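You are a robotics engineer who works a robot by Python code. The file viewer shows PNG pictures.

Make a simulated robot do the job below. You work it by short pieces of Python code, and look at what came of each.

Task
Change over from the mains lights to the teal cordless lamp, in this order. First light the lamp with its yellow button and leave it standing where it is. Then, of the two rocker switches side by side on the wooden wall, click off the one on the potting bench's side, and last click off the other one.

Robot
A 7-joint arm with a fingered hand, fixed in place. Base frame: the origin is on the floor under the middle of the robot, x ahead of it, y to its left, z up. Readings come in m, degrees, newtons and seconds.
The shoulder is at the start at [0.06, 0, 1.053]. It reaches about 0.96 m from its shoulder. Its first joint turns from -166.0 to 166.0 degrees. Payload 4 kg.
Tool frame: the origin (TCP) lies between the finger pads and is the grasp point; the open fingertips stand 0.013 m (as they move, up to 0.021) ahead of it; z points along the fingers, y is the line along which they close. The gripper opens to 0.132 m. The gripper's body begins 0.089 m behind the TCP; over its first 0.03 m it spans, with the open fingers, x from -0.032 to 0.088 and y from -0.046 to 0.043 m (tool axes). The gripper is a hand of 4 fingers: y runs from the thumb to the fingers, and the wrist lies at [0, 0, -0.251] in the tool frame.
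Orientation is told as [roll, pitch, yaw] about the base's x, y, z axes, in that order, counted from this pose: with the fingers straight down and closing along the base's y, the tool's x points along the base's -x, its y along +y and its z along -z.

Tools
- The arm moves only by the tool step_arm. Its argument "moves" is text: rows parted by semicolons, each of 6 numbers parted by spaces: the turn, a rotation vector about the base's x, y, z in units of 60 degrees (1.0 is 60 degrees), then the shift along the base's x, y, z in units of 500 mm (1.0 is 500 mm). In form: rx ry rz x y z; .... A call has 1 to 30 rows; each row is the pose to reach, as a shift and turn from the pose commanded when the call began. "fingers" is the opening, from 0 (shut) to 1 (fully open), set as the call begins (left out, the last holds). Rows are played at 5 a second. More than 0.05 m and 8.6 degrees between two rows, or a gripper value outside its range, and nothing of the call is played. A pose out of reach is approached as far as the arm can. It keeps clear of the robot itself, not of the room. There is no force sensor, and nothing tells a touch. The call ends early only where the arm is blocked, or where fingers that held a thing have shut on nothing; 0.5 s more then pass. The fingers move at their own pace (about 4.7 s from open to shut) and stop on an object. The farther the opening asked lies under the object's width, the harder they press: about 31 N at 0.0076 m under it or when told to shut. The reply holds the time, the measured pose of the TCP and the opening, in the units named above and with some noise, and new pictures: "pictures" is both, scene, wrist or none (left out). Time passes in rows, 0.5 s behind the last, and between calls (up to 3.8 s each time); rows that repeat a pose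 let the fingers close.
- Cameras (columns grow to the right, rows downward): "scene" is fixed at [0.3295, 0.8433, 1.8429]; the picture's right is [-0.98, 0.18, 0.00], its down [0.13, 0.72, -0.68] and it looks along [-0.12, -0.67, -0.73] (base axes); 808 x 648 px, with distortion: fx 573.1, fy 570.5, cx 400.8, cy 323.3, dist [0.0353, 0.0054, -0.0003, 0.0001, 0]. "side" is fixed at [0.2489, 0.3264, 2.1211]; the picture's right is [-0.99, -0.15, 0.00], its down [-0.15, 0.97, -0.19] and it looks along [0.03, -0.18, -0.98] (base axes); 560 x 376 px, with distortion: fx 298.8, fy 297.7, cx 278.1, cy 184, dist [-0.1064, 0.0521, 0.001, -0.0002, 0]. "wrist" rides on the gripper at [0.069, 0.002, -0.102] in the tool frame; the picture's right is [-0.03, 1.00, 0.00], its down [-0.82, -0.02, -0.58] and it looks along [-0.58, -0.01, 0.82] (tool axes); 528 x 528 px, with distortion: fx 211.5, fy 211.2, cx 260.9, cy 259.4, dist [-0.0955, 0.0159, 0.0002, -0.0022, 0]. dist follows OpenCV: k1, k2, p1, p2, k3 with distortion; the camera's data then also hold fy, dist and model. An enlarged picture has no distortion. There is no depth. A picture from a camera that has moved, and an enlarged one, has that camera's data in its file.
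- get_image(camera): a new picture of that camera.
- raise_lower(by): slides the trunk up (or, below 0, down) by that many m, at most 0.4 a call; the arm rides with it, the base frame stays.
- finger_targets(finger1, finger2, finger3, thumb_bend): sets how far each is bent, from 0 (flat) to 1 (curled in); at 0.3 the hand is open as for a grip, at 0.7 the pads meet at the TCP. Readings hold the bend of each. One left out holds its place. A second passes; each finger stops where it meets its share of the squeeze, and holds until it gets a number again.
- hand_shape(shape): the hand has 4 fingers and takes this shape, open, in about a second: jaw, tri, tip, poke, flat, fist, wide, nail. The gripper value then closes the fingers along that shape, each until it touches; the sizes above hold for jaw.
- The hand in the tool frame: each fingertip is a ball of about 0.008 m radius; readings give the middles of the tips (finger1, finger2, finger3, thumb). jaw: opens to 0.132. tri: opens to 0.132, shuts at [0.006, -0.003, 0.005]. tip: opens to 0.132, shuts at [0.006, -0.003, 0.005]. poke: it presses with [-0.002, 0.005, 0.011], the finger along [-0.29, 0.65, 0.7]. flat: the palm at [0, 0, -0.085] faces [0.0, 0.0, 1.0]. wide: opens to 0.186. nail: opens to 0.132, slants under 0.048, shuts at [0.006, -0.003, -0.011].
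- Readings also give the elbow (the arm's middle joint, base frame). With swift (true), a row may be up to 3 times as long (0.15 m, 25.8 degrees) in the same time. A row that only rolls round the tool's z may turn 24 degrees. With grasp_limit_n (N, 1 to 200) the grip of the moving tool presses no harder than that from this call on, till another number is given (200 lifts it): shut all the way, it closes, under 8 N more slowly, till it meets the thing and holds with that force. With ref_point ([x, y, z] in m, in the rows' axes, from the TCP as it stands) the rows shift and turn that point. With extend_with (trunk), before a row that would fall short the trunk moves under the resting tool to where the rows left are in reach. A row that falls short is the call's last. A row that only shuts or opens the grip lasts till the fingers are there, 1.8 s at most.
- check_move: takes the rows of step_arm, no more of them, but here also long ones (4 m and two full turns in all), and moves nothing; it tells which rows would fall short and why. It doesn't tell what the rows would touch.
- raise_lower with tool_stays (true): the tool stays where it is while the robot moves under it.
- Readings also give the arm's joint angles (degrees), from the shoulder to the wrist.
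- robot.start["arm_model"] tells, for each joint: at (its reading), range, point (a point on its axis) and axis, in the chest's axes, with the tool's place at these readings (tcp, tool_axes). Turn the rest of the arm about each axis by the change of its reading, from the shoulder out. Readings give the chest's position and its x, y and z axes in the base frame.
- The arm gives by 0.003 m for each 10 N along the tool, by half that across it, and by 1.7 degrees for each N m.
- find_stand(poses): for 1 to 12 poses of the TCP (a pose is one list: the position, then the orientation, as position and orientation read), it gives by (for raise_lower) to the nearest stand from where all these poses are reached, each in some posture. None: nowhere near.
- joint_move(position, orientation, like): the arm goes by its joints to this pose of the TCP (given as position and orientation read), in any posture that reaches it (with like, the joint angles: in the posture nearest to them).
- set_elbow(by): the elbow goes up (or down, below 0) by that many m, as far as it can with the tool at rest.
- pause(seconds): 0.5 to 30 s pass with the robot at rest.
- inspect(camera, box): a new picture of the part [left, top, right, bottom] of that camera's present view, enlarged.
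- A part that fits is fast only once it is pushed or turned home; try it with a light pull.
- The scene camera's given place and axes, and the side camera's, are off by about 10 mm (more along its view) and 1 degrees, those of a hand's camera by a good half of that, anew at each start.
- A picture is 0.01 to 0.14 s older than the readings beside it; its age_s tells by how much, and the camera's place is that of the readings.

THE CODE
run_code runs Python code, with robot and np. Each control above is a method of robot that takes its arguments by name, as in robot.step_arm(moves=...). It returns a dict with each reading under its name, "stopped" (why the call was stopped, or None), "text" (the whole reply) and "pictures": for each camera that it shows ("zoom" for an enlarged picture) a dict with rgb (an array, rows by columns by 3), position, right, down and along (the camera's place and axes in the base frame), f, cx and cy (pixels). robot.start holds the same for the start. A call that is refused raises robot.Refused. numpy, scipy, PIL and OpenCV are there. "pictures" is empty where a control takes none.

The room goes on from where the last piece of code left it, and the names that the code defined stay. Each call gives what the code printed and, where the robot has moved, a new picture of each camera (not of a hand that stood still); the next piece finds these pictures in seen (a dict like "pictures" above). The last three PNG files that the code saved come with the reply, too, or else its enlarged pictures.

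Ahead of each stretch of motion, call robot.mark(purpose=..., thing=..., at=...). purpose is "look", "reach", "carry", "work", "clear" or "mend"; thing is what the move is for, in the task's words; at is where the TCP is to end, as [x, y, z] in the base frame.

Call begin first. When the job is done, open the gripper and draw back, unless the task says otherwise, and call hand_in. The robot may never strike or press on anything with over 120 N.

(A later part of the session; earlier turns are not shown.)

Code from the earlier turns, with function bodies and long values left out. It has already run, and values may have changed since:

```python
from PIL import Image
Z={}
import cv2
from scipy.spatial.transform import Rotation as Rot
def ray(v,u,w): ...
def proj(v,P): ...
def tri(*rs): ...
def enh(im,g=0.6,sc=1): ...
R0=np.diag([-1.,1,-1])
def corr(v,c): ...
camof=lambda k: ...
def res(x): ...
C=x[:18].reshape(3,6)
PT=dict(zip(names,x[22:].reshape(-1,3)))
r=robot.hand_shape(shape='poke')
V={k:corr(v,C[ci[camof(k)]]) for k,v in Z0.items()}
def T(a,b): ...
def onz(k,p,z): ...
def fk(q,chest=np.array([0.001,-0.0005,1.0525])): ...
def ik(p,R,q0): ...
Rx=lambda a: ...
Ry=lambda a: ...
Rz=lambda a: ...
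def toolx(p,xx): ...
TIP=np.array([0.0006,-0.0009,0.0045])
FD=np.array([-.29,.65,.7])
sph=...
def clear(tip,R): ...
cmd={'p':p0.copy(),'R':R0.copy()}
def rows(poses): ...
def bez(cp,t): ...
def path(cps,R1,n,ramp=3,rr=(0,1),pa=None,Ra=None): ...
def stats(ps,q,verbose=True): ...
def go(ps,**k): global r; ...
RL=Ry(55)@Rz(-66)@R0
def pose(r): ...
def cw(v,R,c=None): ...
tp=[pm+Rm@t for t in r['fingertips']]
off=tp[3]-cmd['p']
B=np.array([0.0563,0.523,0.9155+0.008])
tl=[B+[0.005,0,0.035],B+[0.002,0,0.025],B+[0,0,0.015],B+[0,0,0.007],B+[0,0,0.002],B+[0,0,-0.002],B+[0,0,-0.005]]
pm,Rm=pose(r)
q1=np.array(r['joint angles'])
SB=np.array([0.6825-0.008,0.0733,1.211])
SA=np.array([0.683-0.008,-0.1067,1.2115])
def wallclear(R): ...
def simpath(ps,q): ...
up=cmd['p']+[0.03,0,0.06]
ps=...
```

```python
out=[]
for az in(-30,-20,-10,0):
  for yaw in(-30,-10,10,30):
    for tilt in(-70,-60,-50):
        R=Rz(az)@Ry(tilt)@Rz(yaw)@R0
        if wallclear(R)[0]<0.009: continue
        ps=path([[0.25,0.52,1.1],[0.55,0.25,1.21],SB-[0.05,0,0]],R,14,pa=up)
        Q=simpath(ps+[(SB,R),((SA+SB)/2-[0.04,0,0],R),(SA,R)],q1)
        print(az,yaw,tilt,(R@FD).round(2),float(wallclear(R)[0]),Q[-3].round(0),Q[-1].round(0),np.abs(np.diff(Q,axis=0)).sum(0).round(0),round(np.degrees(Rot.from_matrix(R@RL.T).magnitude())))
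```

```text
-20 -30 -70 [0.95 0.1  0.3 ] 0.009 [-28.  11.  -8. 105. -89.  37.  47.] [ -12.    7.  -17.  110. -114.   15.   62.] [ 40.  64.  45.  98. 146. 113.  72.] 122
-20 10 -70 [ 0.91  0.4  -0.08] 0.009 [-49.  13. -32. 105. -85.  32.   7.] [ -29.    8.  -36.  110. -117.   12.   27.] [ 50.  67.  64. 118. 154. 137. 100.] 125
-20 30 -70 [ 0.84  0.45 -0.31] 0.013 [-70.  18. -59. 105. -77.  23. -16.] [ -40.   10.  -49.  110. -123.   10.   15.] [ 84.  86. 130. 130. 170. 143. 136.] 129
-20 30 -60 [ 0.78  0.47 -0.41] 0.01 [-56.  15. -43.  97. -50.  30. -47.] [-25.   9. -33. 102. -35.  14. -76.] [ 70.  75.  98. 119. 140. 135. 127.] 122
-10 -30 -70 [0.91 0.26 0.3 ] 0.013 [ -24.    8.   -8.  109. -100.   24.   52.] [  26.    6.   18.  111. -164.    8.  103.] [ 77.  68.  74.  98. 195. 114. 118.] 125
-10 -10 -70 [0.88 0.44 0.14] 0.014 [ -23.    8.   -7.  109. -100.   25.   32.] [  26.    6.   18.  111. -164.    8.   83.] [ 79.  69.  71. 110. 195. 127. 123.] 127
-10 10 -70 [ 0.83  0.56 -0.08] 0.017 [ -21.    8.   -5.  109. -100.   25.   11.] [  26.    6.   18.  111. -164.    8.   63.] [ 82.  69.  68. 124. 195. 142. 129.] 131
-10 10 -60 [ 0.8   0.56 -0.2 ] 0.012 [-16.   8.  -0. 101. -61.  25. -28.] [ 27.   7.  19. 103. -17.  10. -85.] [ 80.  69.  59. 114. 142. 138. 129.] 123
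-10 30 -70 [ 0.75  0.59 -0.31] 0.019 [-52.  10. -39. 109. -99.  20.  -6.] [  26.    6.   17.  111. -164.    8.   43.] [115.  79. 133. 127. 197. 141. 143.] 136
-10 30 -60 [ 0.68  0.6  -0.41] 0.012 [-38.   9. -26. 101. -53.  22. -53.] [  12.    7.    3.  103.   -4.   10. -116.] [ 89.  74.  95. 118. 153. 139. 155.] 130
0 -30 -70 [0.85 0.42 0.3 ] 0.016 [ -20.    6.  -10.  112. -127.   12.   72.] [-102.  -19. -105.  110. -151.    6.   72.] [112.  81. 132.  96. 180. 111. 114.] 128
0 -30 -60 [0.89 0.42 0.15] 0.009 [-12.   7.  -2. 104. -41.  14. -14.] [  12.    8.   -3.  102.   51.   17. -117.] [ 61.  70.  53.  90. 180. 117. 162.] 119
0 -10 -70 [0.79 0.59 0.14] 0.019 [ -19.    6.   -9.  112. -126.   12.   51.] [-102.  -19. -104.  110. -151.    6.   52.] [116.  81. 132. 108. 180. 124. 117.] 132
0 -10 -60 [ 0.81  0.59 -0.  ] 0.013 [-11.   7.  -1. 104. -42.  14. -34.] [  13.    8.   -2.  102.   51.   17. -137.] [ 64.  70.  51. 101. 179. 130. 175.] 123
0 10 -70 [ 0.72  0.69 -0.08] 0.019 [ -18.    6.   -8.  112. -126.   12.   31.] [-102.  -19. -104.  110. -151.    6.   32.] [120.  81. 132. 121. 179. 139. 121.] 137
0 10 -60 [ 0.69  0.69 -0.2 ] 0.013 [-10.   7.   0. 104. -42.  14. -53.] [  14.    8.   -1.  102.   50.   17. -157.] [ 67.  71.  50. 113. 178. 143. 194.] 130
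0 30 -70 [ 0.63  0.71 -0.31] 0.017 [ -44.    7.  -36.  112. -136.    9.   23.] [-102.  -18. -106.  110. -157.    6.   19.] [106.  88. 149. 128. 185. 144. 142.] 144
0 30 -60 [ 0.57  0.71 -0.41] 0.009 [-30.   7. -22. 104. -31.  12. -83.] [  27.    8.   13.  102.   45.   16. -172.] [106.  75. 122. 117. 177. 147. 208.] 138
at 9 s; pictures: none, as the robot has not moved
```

```python
c=cmd['p'].copy()
ps=[(c+np.array(d),RL) for d in([0,0,0.008],[0.003,0,0.022],[0.014,0,0.040],[0.028,0,0.053])]
robot.mark(purpose='clear',thing="lamp's yellow button",at=ps[-1][0].tolist())
go(ps)
a=robot.inspect(camera='scene',box=[480,495,615,630])
RS=Rz(-20)@Ry(-73)@Rz(-25)@R0
TIP=np.array(r['fingertips'][3])
print(RS@FD,wallclear(RS))
preB=SB-[0.045,0,0]-RS@TIP
ps=path([[0.26,0.52,1.11],[0.56,0.24,1.21],preB],RS,23,ramp=2,rr=(0.03,1))
stats(ps,np.array(r['joint angles']))
print(robot.check_move(moves=rows(ps))['text'])
```

```text
None
clock: 10.5
position: [0.09, 0.5232, 0.9757]
orientation: [-52.4, 19.4, -75.5]
grip_width: 0.0
shape: poke
bend: [0.81, 0.81, 0.8, 0.31]
fingertips: [[0.0178, 0.0109, -0.0332], [-0.0178, 0.0114, -0.033], [-0.0182, -0.0114, -0.0323], [-0.0005, -0.0008, 0.0048]]
joint angles: [-48.0, 48.3, 29.1, 82.0, 31.0, 76.3, 34.3]
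elbow: [0.2454, 0.2343, 1.2766]
joints allow a turn about the tool's z of: [150.0, -270.0]
trunk travel left (down, up): [-0.498, 0.092]
chest position: [0.0009, -0.0003, 1.0525]
chest axes: [[1.0, -0.0001, -0.0001], [0.0001, 1.0, -0.0002], [0.0001, 0.0002, 1.0]]
cmd [0.0903 0.5235 0.9733]
[0.9363 0.1557 0.3094] (np.float64(0.011), 'fk1')
[0.1   0.523 0.981] d 0.012 0.0 [-48.  48.  29.  81.  31.  78.  35.] wr [0.31 0.52 1.13] el [0.25 0.23 1.27] (0.0479, 'tknuckle')
[0.119 0.521 0.995] d 0.024 2.3 [-47.  47.  28.  78.  29.  81.  36.] wr [0.32 0.52 1.15] el [0.25 0.23 1.28] (0.0666, 'tknuckle')
[0.149 0.513 1.016] d 0.037 6.1 [-48.  45.  26.  73.  24.  87.  39.] wr [0.33 0.53 1.19] el [0.24 0.22 1.29] (0.094, 'tknuckle')
[0.178 0.503 1.035] d 0.037 6.1 [-49.  44.  24.  68.  20.  92.  40.] wr [0.34 0.53 1.22] el [0.23 0.22 1.29] (0.1211, 'tmid')
[0.208 0.49  1.052] d 0.037 6.1 [-49.  43.  22.  64.  15.  97.  40.] wr [0.35 0.52 1.25] el [0.23 0.22 1.3 ] (0.1458, 'tmid')
[0.237 0.475 1.068] d 0.037 6.1 [-50.  41.  20.  61.  10. 101.  39.] wr [0.36 0.52 1.28] el [0.23 0.21 1.31] (0.1716, 'tmid')
[0.266 0.458 1.083] d 0.037 6.1 [-50.  40.  19.  59.   5. 104.  37.] wr [0.37 0.51 1.31] el [0.22 0.21 1.31] (0.1986, 'tmid')
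[0.294 0.44  1.098] d 0.037 6.1 [-50.  39.  17.  57.  -1. 106.  35.] wr [0.37 0.5  1.33] el [0.22 0.2  1.32] (0.2264, 'tmid')
[0.322 0.42  1.111] d 0.037 6.1 [-49.  37.  16.  57.  -6. 107.  32.] wr [0.37 0.49 1.35] el [0.22 0.2  1.33] (0.2549, 'tmid')
[0.35  0.399 1.123] d 0.037 6.1 [-49.  34.  14.  59. -11. 106.  28.] wr [0.37 0.47 1.36] el [0.21 0.19 1.34] (0.2814, 'cam')
[0.377 0.377 1.135] d 0.037 6.1 [-48.  32.  13.  61. -17. 104.  25.] wr [0.38 0.46 1.37] el [0.2  0.17 1.35] (0.2981, 'cam')
[0.403 0.354 1.146] d 0.037 6.1 [-48.  29.  12.  64. -22. 101.  23.] wr [0.38 0.44 1.38] el [0.2  0.16 1.36] (0.3155, 'cam')
[0.429 0.331 1.156] d 0.037 6.1 [-47.  26.  10.  68. -27.  97.  21.] wr [0.38 0.42 1.38] el [0.19 0.15 1.37] (0.334, 'cam')
[0.455 0.306 1.165] d 0.037 6.1 [-46.  23.   9.  73. -32.  92.  19.] wr [0.38 0.4  1.39] el [0.18 0.13 1.38] (0.3537, 'cam')
[0.48  0.281 1.174] d 0.037 6.1 [-44.  20.   8.  78. -37.  87.  18.] wr [0.38 0.38 1.38] el [0.17 0.12 1.39] (0.3748, 'cam')
[0.504 0.255 1.182] d 0.037 6.1 [-43.  17.   6.  83. -42.  81.  18.] wr [0.38 0.35 1.38] el [0.16 0.1  1.4 ] (0.3976, 'cam')
[0.527 0.228 1.19 ] d 0.037 6.1 [-42.  14.   5.  88. -47.  74.  19.] wr [0.38 0.33 1.37] el [0.15 0.09 1.4 ] (0.422, 'cam')
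[0.55  0.2   1.197] d 0.037 6.1 [-40.  11.   3.  94. -53.  68.  21.] wr [0.38 0.3  1.36] el [0.14 0.07 1.41] (0.4482, 'cam')
[0.571 0.171 1.202] d 0.037 6.1 [-38.   9.   1.  99. -61.  61.  25.] wr [0.39 0.27 1.34] el [0.13 0.06 1.41] (0.4761, 'cam')
[0.592 0.14  1.207] d 0.037 6.1 [-36.   7.  -1. 105. -70.  54.  30.] wr [0.39 0.23 1.33] el [0.13 0.05 1.41] (0.5056, 'cam')
[0.61  0.109 1.211] d 0.037 6.1 [-34.   6.  -4. 110. -81.  47.  39.] wr [0.4  0.2  1.31] el [0.12 0.04 1.42] (0.5365, 'cam')
[0.621 0.087 1.212] d 0.024 4.1 [-32.   5.  -6. 113. -91.  44.  46.] wr [0.4  0.17 1.29] el [0.12 0.03 1.42] (0.5576, 'cam')
[0.625 0.076 1.212] d 0.012 2.0 [-31.   5.  -7. 115. -97.  42.  51.] wr [0.4  0.16 1.29] el [0.12 0.03 1.42] (0.5682, 'cam')
every row is in reach
fingertips at the last pose, as now bent (base frame): [[0.598, 0.104, 1.212], [0.602, 0.086, 1.243], [0.592, 0.068, 1.235], [0.629, 0.074, 1.212]]
at 10 s; pictures: scene, wrist, side, 032_zoom.png
```

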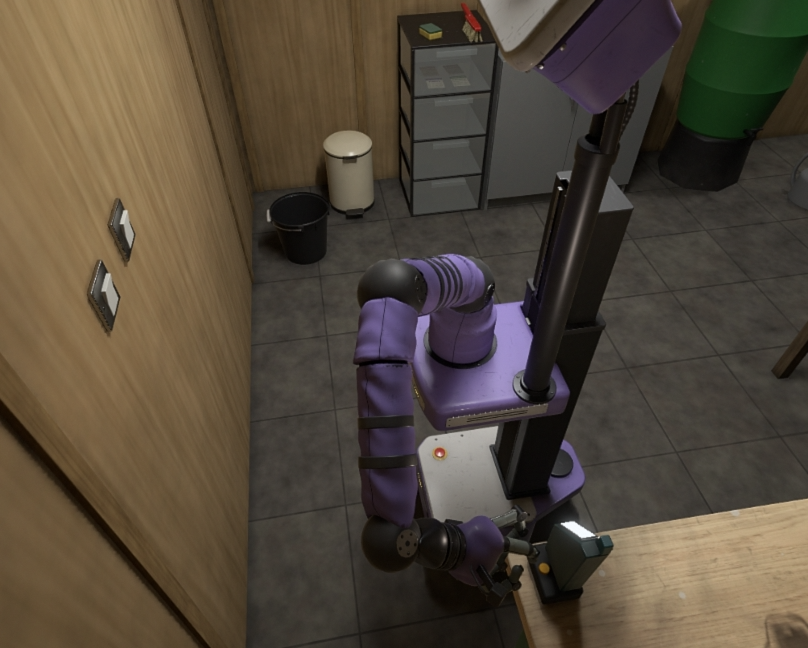

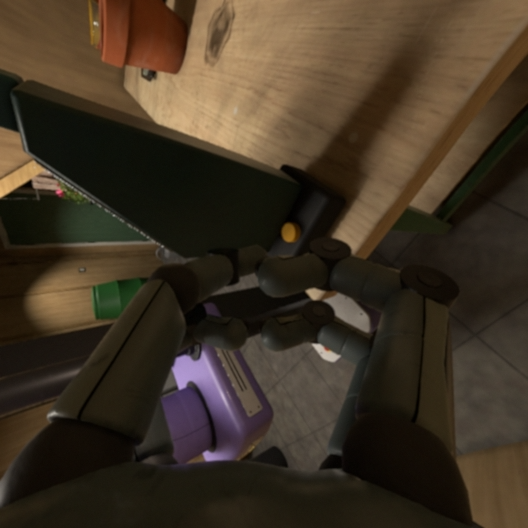

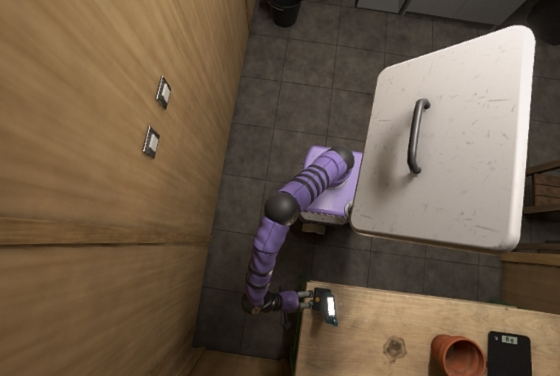

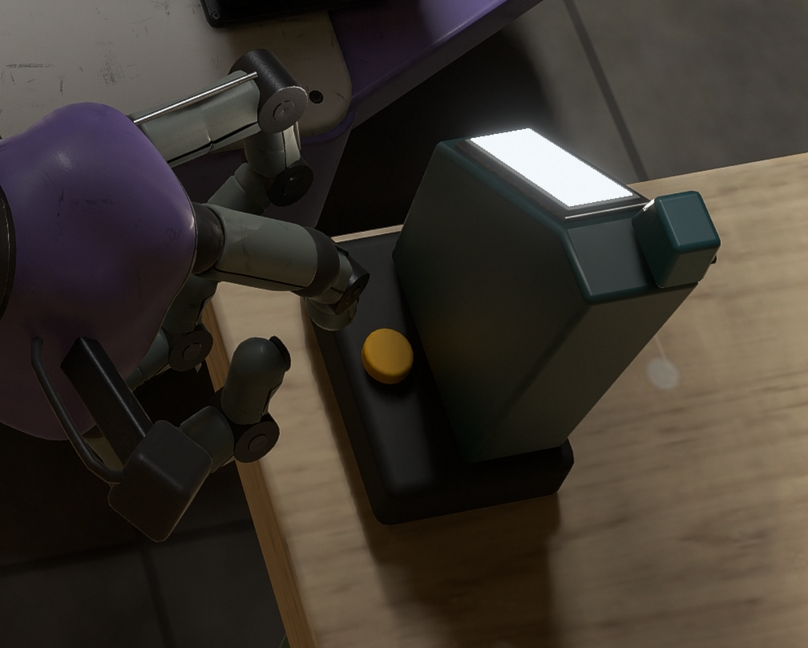

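```python
robot.mark(purpose='reach',thing="rocker switch on the potting bench's side",at=preB.tolist())
go(ps)
pm,Rm=pose(r);tp=[pm+Rm@t for t in r['fingertips']];print('tip',tp[3])
Z['s2_scene']=robot.inspect(camera='scene',box=[70,230,205,360])['pictures']['zoom']
Z['s2_side']=robot.inspect(camera='side',box=[130,110,205,175])['pictures']['zoom']
Z['s2_wrist']=robot.inspect(camera='wrist',box=[0,100,400,400])['pictures']['zoom']
V['s2_scene']=corr(Z['s2_scene'],C[0]);V['s2_side']=corr(Z['s2_side'],C[1]);V['s2_wrist']=cw(Z['s2_wrist'],Rm)
def overlay(k,g=0.8):
    im=enh(Z[k]['rgb'],g,2)
    for P in tp:
        u=proj(V[k],P)*2+.5
        rad=0.008*V[k]['f']*2/((P-V[k]['position'])@V[k]['along']);cv2.circle(im,tuple(int(round(a)) for a in u),int(rad),(0,255,255),1)
    for n,P in PT.items():
        if n[0] in'AB':
            u=proj(V[k],P)*2+.5;cv2.drawMarker(im,tuple(int(round(a)) for a in u),(255,0,0),cv2.MARKER_CROSS,12,1)
    Image.fromarray(im).save(k+'.png')
for k in['s2_scene','s2_side','s2_wrist']: overlay(k)
```

```text
None
clock: 15.5
position: [0.6249, 0.0751, 1.2123]
orientation: [54.3, -59.9, -78.1]
grip_width: 0.0
shape: poke
bend: [0.81, 0.81, 0.8, 0.31]
fingertips: [[0.0178, 0.0109, -0.0332], [-0.0178, 0.0114, -0.033], [-0.0182, -0.0114, -0.0323], [-0.0005, -0.0008, 0.0048]]
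joint angles: [-31.3, 4.9, -6.8, 115.0, -96.8, 42.2, 51.1]
elbow: [0.1203, 0.0335, 1.419]
joints allow a turn about the tool's z of: [120.0, -220.0]
trunk travel left (down, up): [-0.498, 0.092]
chest position: [0.001, -0.0003, 1.0525]
chest axes: [[1.0, -0.0001, -0.0002], [0.0001, 1.0, -0.0002], [0.0002, 0.0002, 1.0]]
cmd [0.6255 0.0758 1.2123]
tip [0.6289 0.0726 1.211 ]
at 15 s; pictures: scene, wrist, side, s2_scene.png, s2_side.png, s2_wrist.png
```

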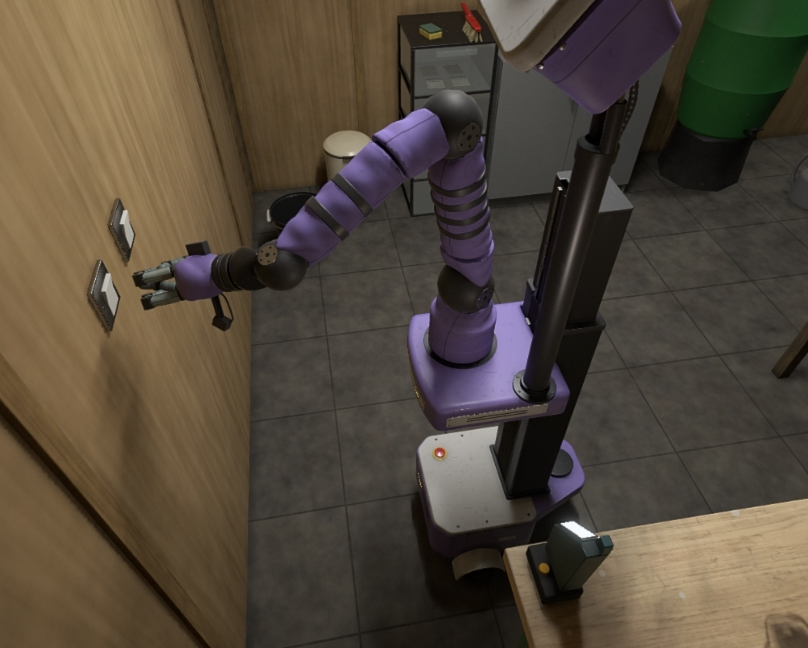

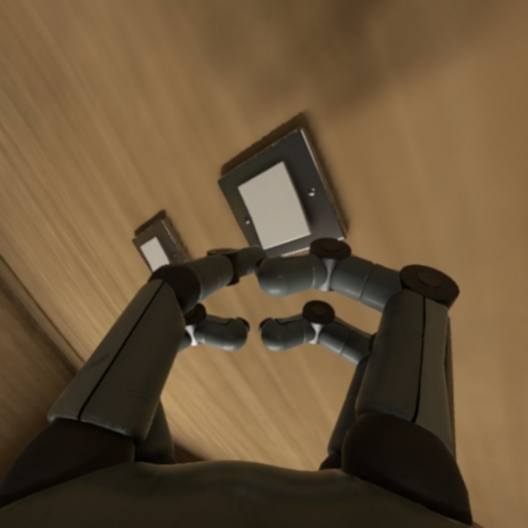

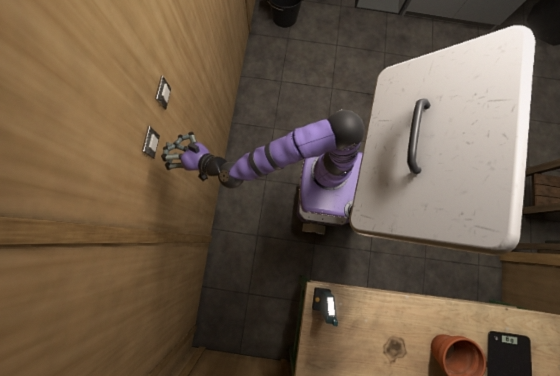

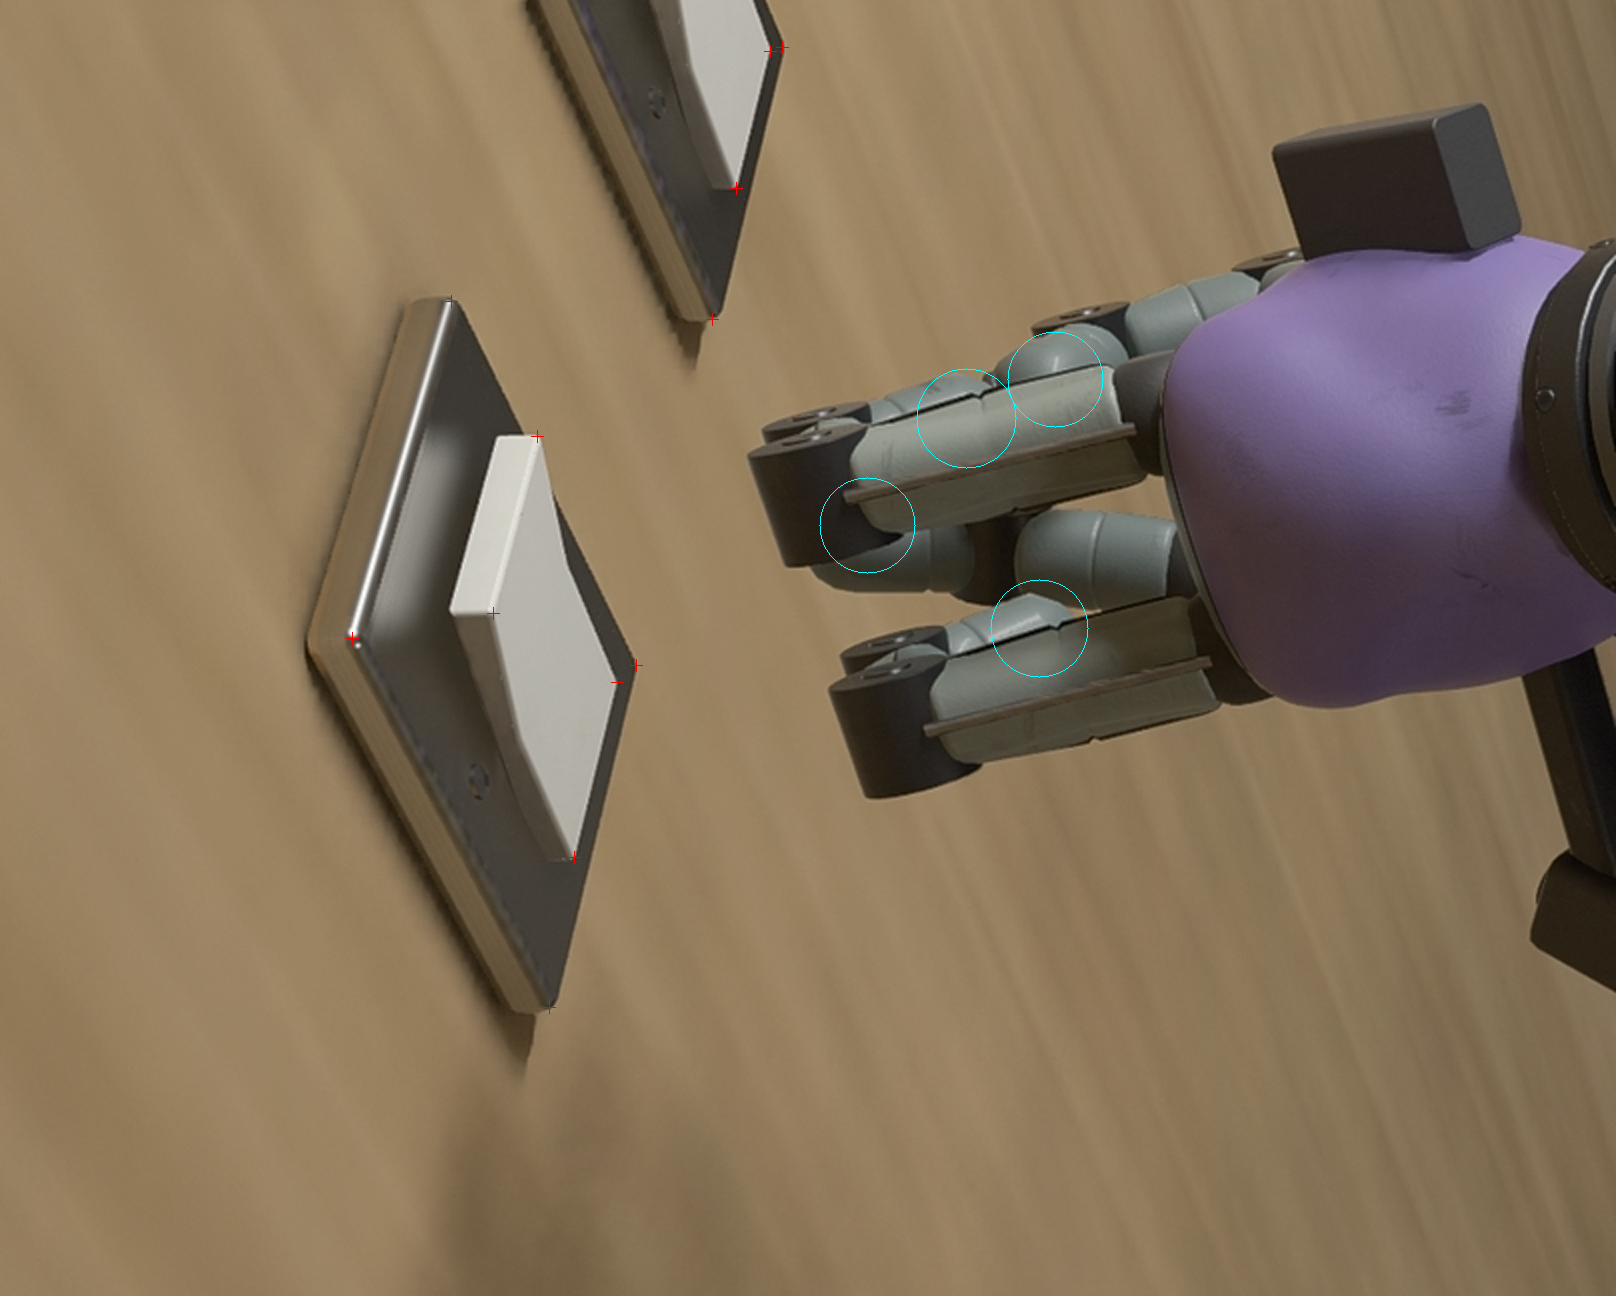

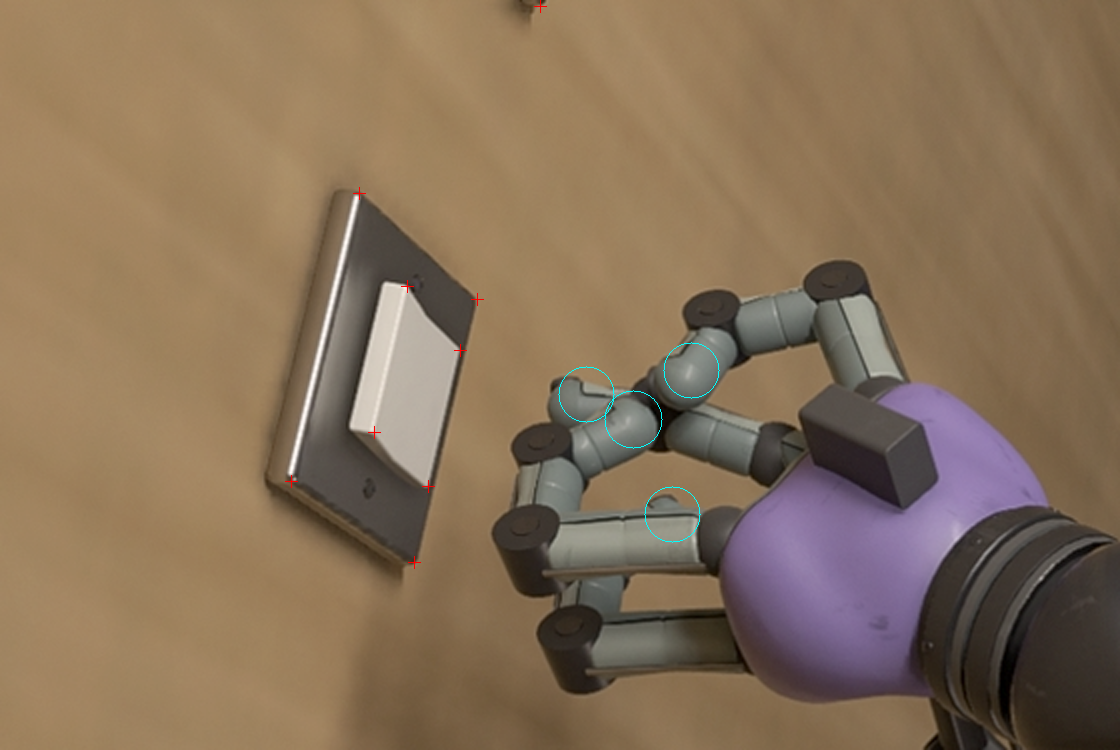

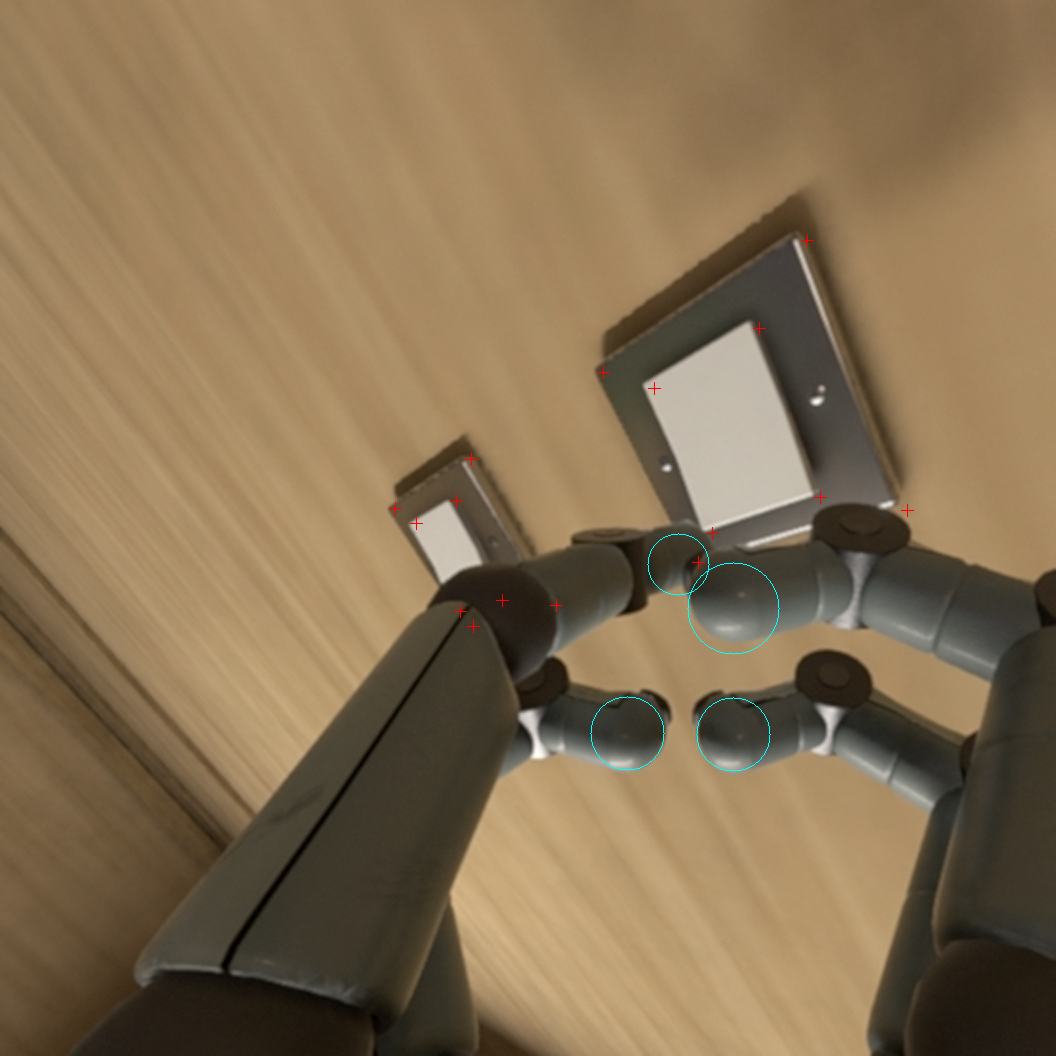

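```python
off=tp[3]-cmd['p']
yB,zB=0.071,1.2125
ps=[(np.array([xx,yB,zB])-off,RS) for xx in(0.640,0.655,0.666,0.673,0.677,0.6805)]
robot.mark(purpose='work',thing="rocker switch on the potting bench's side",at=ps[-1][0].tolist())
go(ps)
pm,Rm=pose(r);print('tip',pm+Rm@r['fingertips'][3])
a=robot.inspect(camera='scene',box=[60,230,195,360])
a=robot.inspect(camera='side',box=[130,110,205,175])
a=robot.inspect(camera='wrist',box=[170,130,370,330])
```

```text
None
clock: 17.1
position: [0.6717, 0.075, 1.2146]
orientation: [54.1, -60.0, -78.0]
grip_width: 0.0
shape: poke
bend: [0.81, 0.81, 0.8, 0.31]
fingertips: [[0.0178, 0.0109, -0.0332], [-0.0178, 0.0114, -0.033], [-0.0182, -0.0114, -0.0323], [-0.0001, -0.0012, 0.0049]]
joint angles: [-28.9, 11.2, -7.9, 106.4, -95.0, 38.7, 47.9]
elbow: [0.1582, 0.0498, 1.4059]
joints allow a turn about the tool's z of: [120.0, -220.0]
trunk travel left (down, up): [-0.498, 0.092]
chest position: [-0.0011, 0.0008, 1.0531]
chest axes: [[1.0, 0.0001, 0.0009], [-0.0001, 1.0, -0.0002], [-0.0009, 0.0002, 1.0]]
cmd [0.6771 0.0741 1.2138]
tip [0.6756 0.0724 1.2128]
at 17 s; pictures: scene, wrist, side, 041_zoom.png, 042_zoom.png, 043_zoom.png
```

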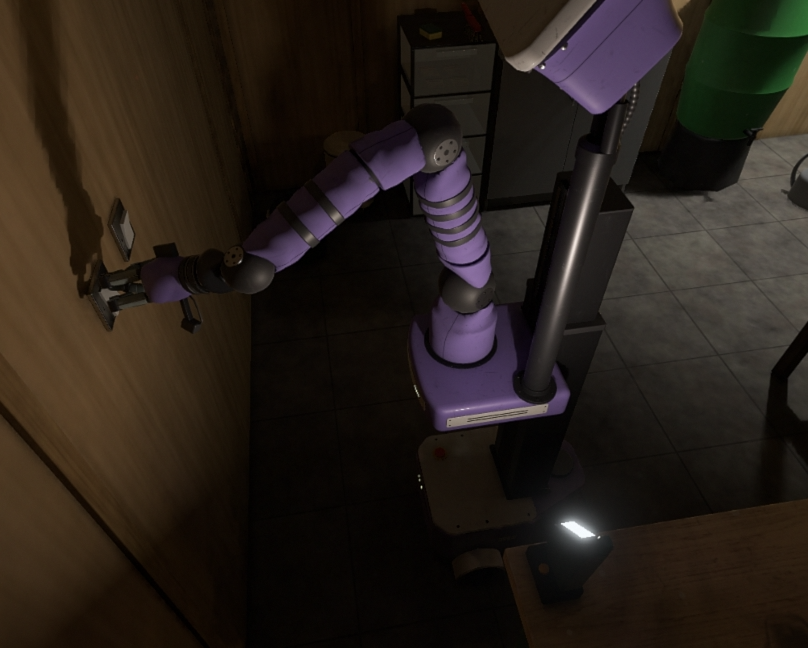

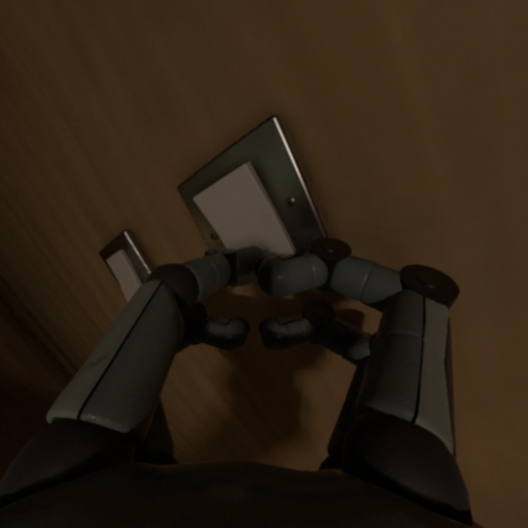

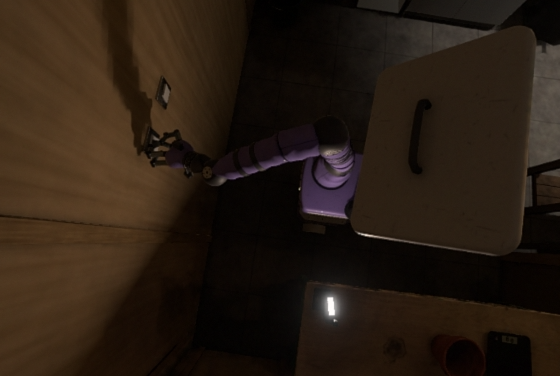

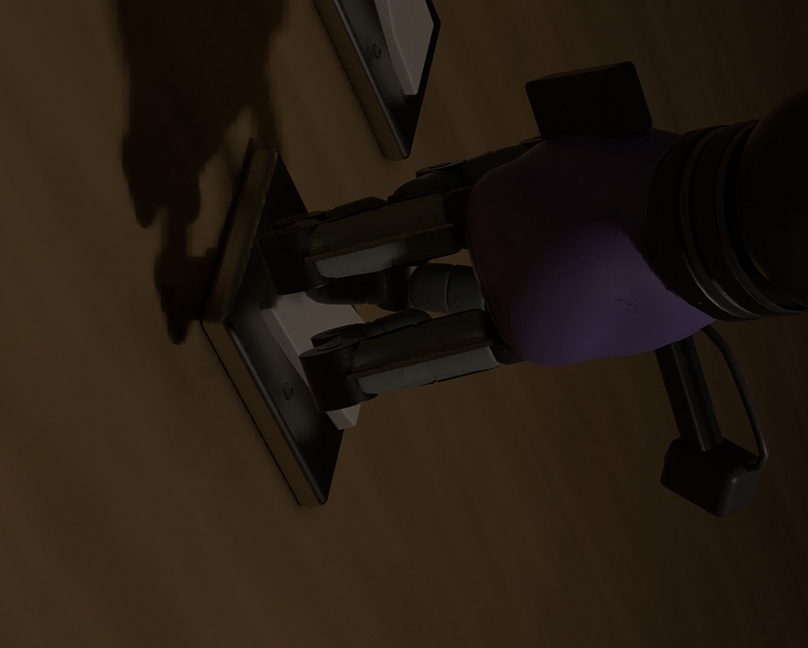

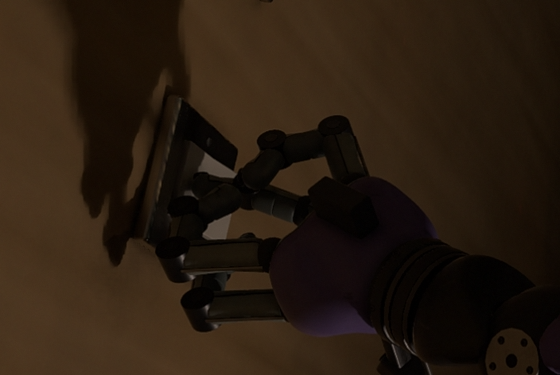

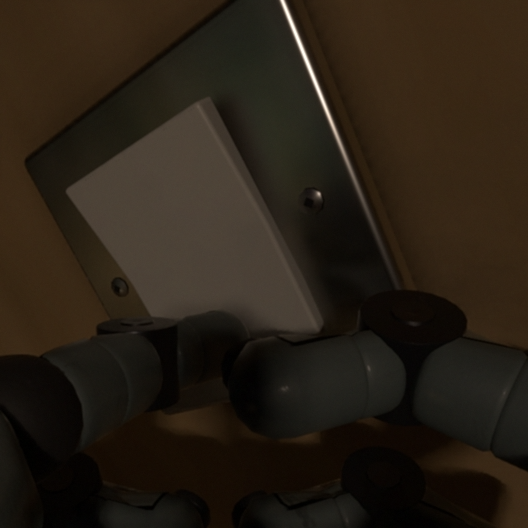

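```python
yA,zA=-0.109,1.2125
preA=np.array([0.650,yA,zA])-off
c=cmd['p']
ps=path([c+[-0.065,0,0],preA+[-0.035,0.005,0],preA],RS,10,ramp=2)
stats(ps,np.array(r['joint angles']))
t=robot.check_move(moves=rows(ps))['text'];print(t)
assert 'every row is in reach' in t
robot.mark(purpose='reach',thing="the other rocker switch",at=preA.tolist())
go(ps)
pm,Rm=pose(r);tp=[pm+Rm@t for t in r['fingertips']];print('tip',tp[3])
Z['s3_scene']=robot.inspect(camera='scene',box=[60,185,220,345])['pictures']['zoom']
Z['s3_wrist']=robot.inspect(camera='wrist',box=[150,100,400,350])['pictures']['zoom']
V['s3_scene']=corr(Z['s3_scene'],C[0]);V['s3_wrist']=cw(Z['s3_wrist'],Rm)
for k in['s3_scene','s3_wrist']: overlay(k,0.5)
```

```text
[0.668 0.073 1.214] d 0.009 0.0 [-29.  10.  -8. 108. -96.  39.  49.] wr [0.44 0.16 1.29] el [0.15 0.05 1.41] (0.6043, 'body')
[0.653 0.064 1.214] d 0.017 0.0 [-29.   8.  -8. 111. -97.  39.  50.] wr [0.43 0.15 1.29] el [0.14 0.04 1.41] (0.5972, 'cam')
[0.638 0.043 1.214] d 0.026 0.0 [ -28.    5.   -9.  115. -100.   38.   52.] wr [0.41 0.13 1.29] el [0.12 0.03 1.42] (0.5978, 'cam')
[0.629 0.018 1.214] d 0.026 0.0 [ -26.    2.  -10.  118. -103.   35.   53.] wr [0.4  0.1  1.29] el [0.11 0.02 1.42] (0.6065, 'cam')
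[ 0.625 -0.008  1.214] d 0.026 0.0 [ -25.    1.  -12.  120. -107.   32.   55.] wr [0.4  0.07 1.29] el [0.1  0.01 1.42] (0.6198, 'cam')
[ 0.623 -0.034  1.214] d 0.026 0.0 [ -22.   -0.  -14.  121. -111.   29.   58.] wr [0.4  0.05 1.29] el [0.1  0.   1.42] (0.6364, 'cam')
[ 0.625 -0.061  1.214] d 0.026 0.0 [ -20.   -0.  -17.  121. -116.   26.   61.] wr [0.4  0.02 1.29] el [0.1  0.   1.42] (0.6557, 'cam')
[ 0.63  -0.086  1.214] d 0.026 0.0 [ -18.    0.  -19.  120. -123.   22.   66.] wr [ 0.4  -0.    1.29] el [ 0.1  -0.    1.42] (0.6778, 'cam')
[ 0.639 -0.102  1.214] d 0.017 0.0 [ -16.    2.  -20.  119. -127.   20.   70.] wr [ 0.41 -0.02  1.29] el [0.11 0.   1.42] (0.6946, 'cam')
[ 0.647 -0.106  1.214] d 0.009 0.0 [ -16.    3.  -20.  117. -129.   19.   71.] wr [ 0.42 -0.02  1.29] el [0.12 0.   1.42] (0.7028, 'cam')
every row is in reach
fingertips at the last pose, as now bent (base frame): [[0.619, -0.078, 1.214], [0.623, -0.095, 1.245], [0.613, -0.113, 1.236], [0.65, -0.109, 1.213]]
None
clock: 19.7
position: [0.646, -0.1059, 1.2145]
orientation: [54.3, -59.9, -78.1]
grip_width: 0.0
shape: poke
bend: [0.81, 0.81, 0.8, 0.31]
fingertips: [[0.0178, 0.0109, -0.0332], [-0.0178, 0.0114, -0.033], [-0.0182, -0.0114, -0.0323], [0.0001, -0.0005, 0.0047]]
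joint angles: [-14.9, 3.0, -19.4, 117.0, -128.7, 18.7, 71.1]
elbow: [0.1153, 0.0026, 1.42]
joints allow a turn about the tool's z of: [100.0, -280.0]
trunk travel left (down, up): [-0.498, 0.092]
chest position: [0.0003, 0.0001, 1.0536]
chest axes: [[1.0, -0.0001, -0.0001], [0.0001, 1.0, 0.0], [0.0001, 0.0, 1.0]]
cmd [ 0.6466 -0.1059  1.2138]
tip [ 0.65   -0.1078  1.2128]
at 20 s; pictures: scene, wrist, side, s3_scene.png, s3_wrist.png
```

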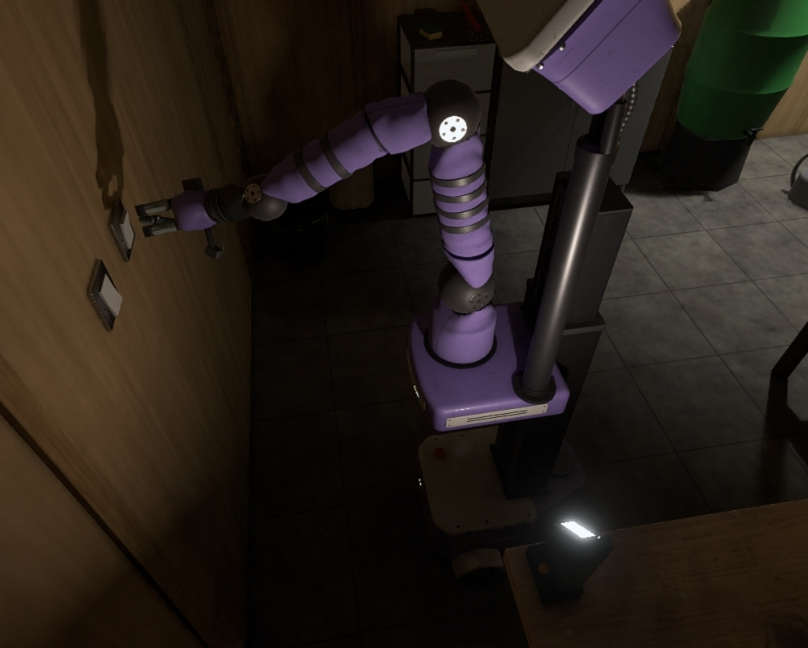

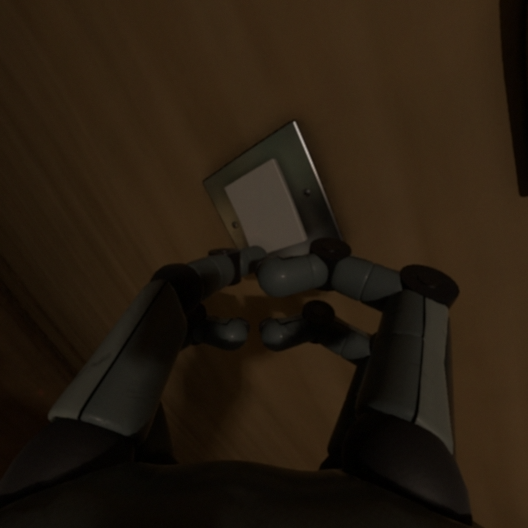

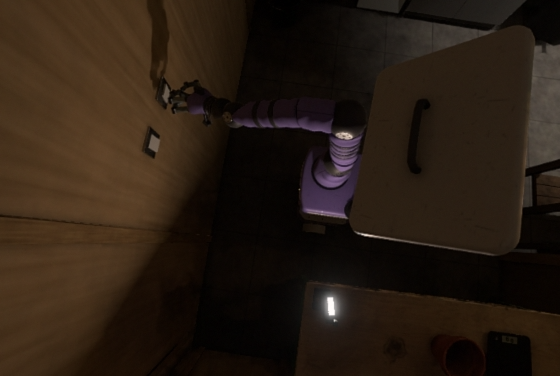

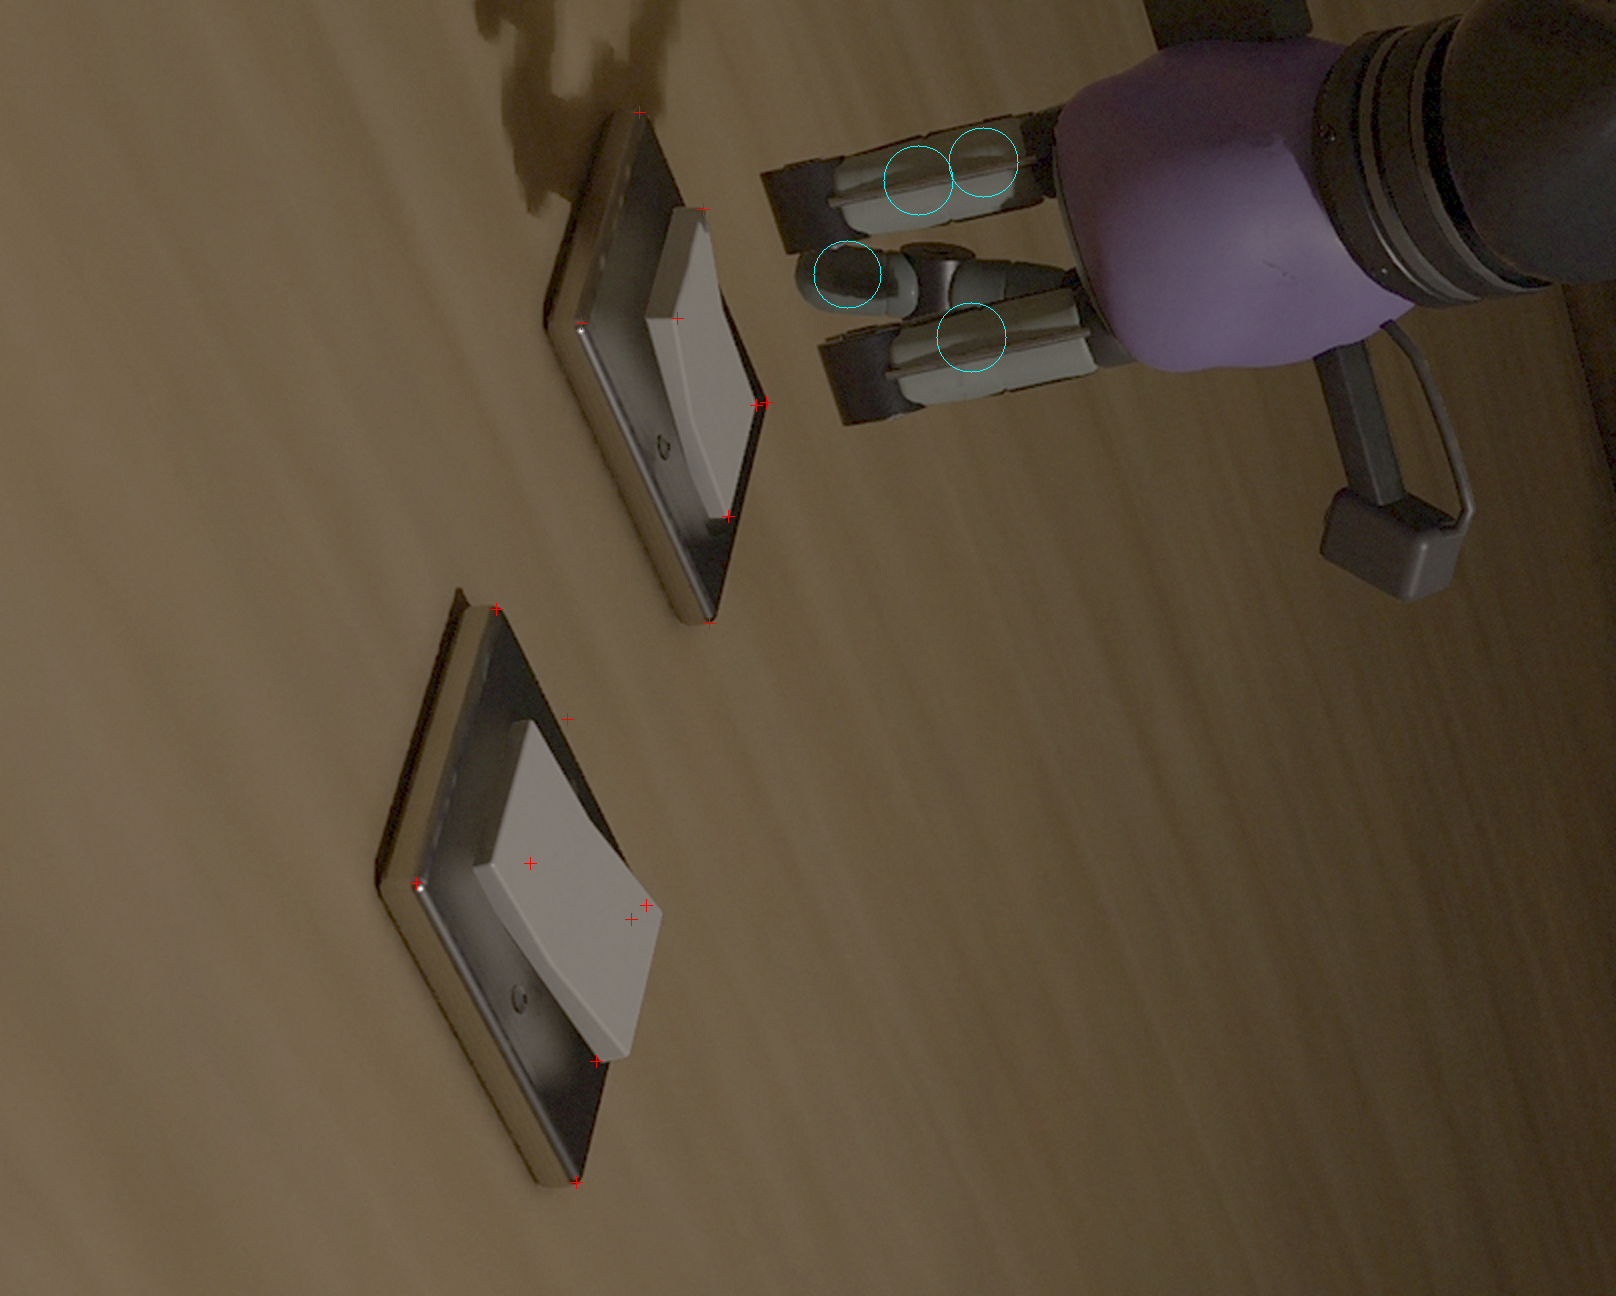

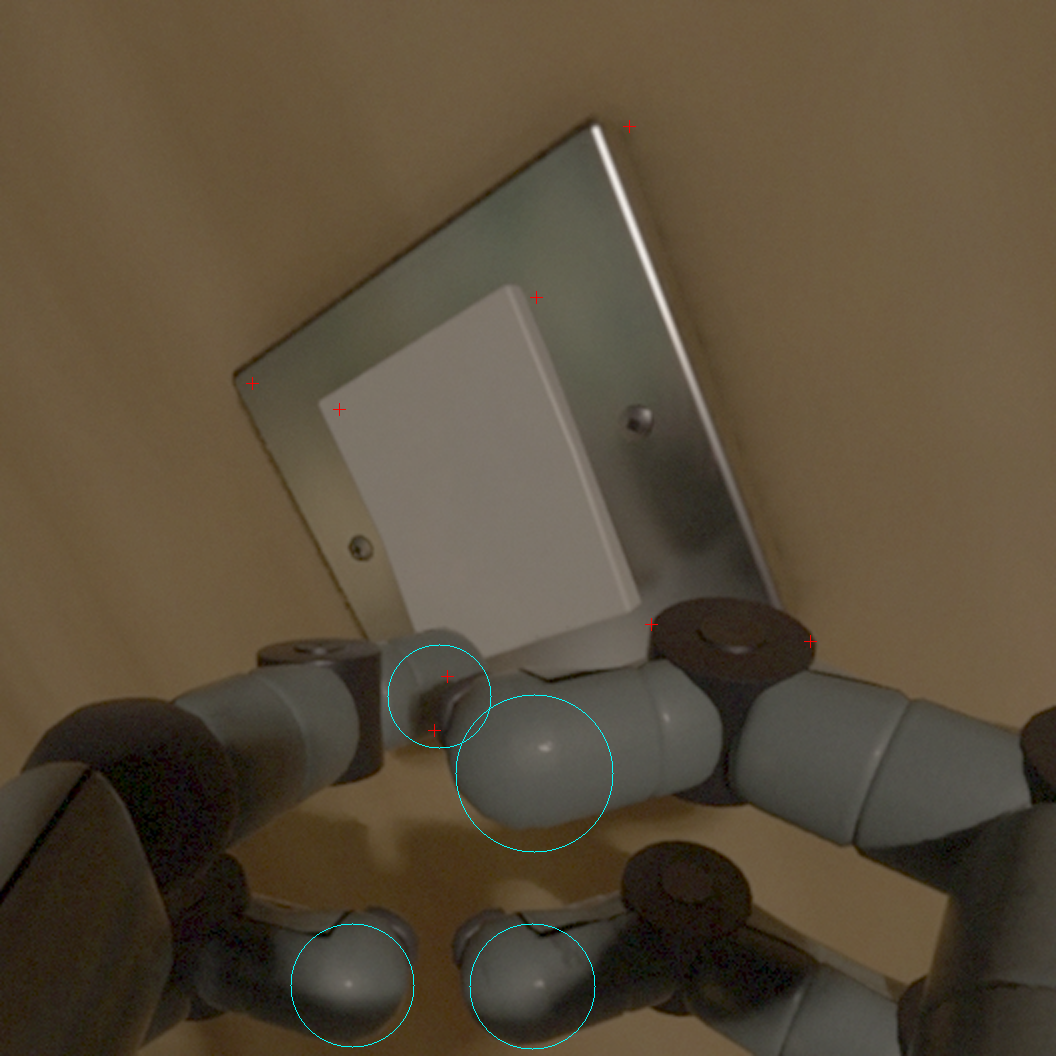

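```python
ps=[(np.array([xx,yA,zA])-off,RS) for xx in(0.659,0.667,0.672,0.676,0.679)]
robot.mark(purpose='work',thing="the other rocker switch",at=ps[-1][0].tolist())
go(ps)
pm,Rm=pose(r);print('tip',pm+Rm@r['fingertips'][3])
a=robot.inspect(camera='scene',box=[60,185,220,345])['pictures']['zoom']
Image.fromarray(enh(a['rgb'],0.5,1)).save('a.png')
```

```text
None
clock: 20.8
position: [0.6722, -0.1055, 1.2148]
orientation: [54.1, -59.8, -78.0]
grip_width: 0.0
shape: poke
bend: [0.81, 0.81, 0.8, 0.31]
fingertips: [[0.0178, 0.0109, -0.0332], [-0.0178, 0.0114, -0.033], [-0.0182, -0.0114, -0.0323], [0.0001, -0.0005, 0.0047]]
joint angles: [-14.4, 7.1, -19.5, 112.2, -127.0, 17.3, 70.3]
elbow: [0.1413, 0.0108, 1.4141]
joints allow a turn about the tool's z of: [100.0, -280.0]
trunk travel left (down, up): [-0.498, 0.092]
chest position: [-0.0013, 0.0005, 1.0536]
chest axes: [[1.0, 0.0, 0.0007], [0.0, 1.0, -0.0001], [-0.0007, 0.0001, 1.0]]
cmd [ 0.6756 -0.1059  1.2138]
tip [ 0.6762 -0.1074  1.2131]
at 21 s; pictures: scene, wrist, side, a.png
```

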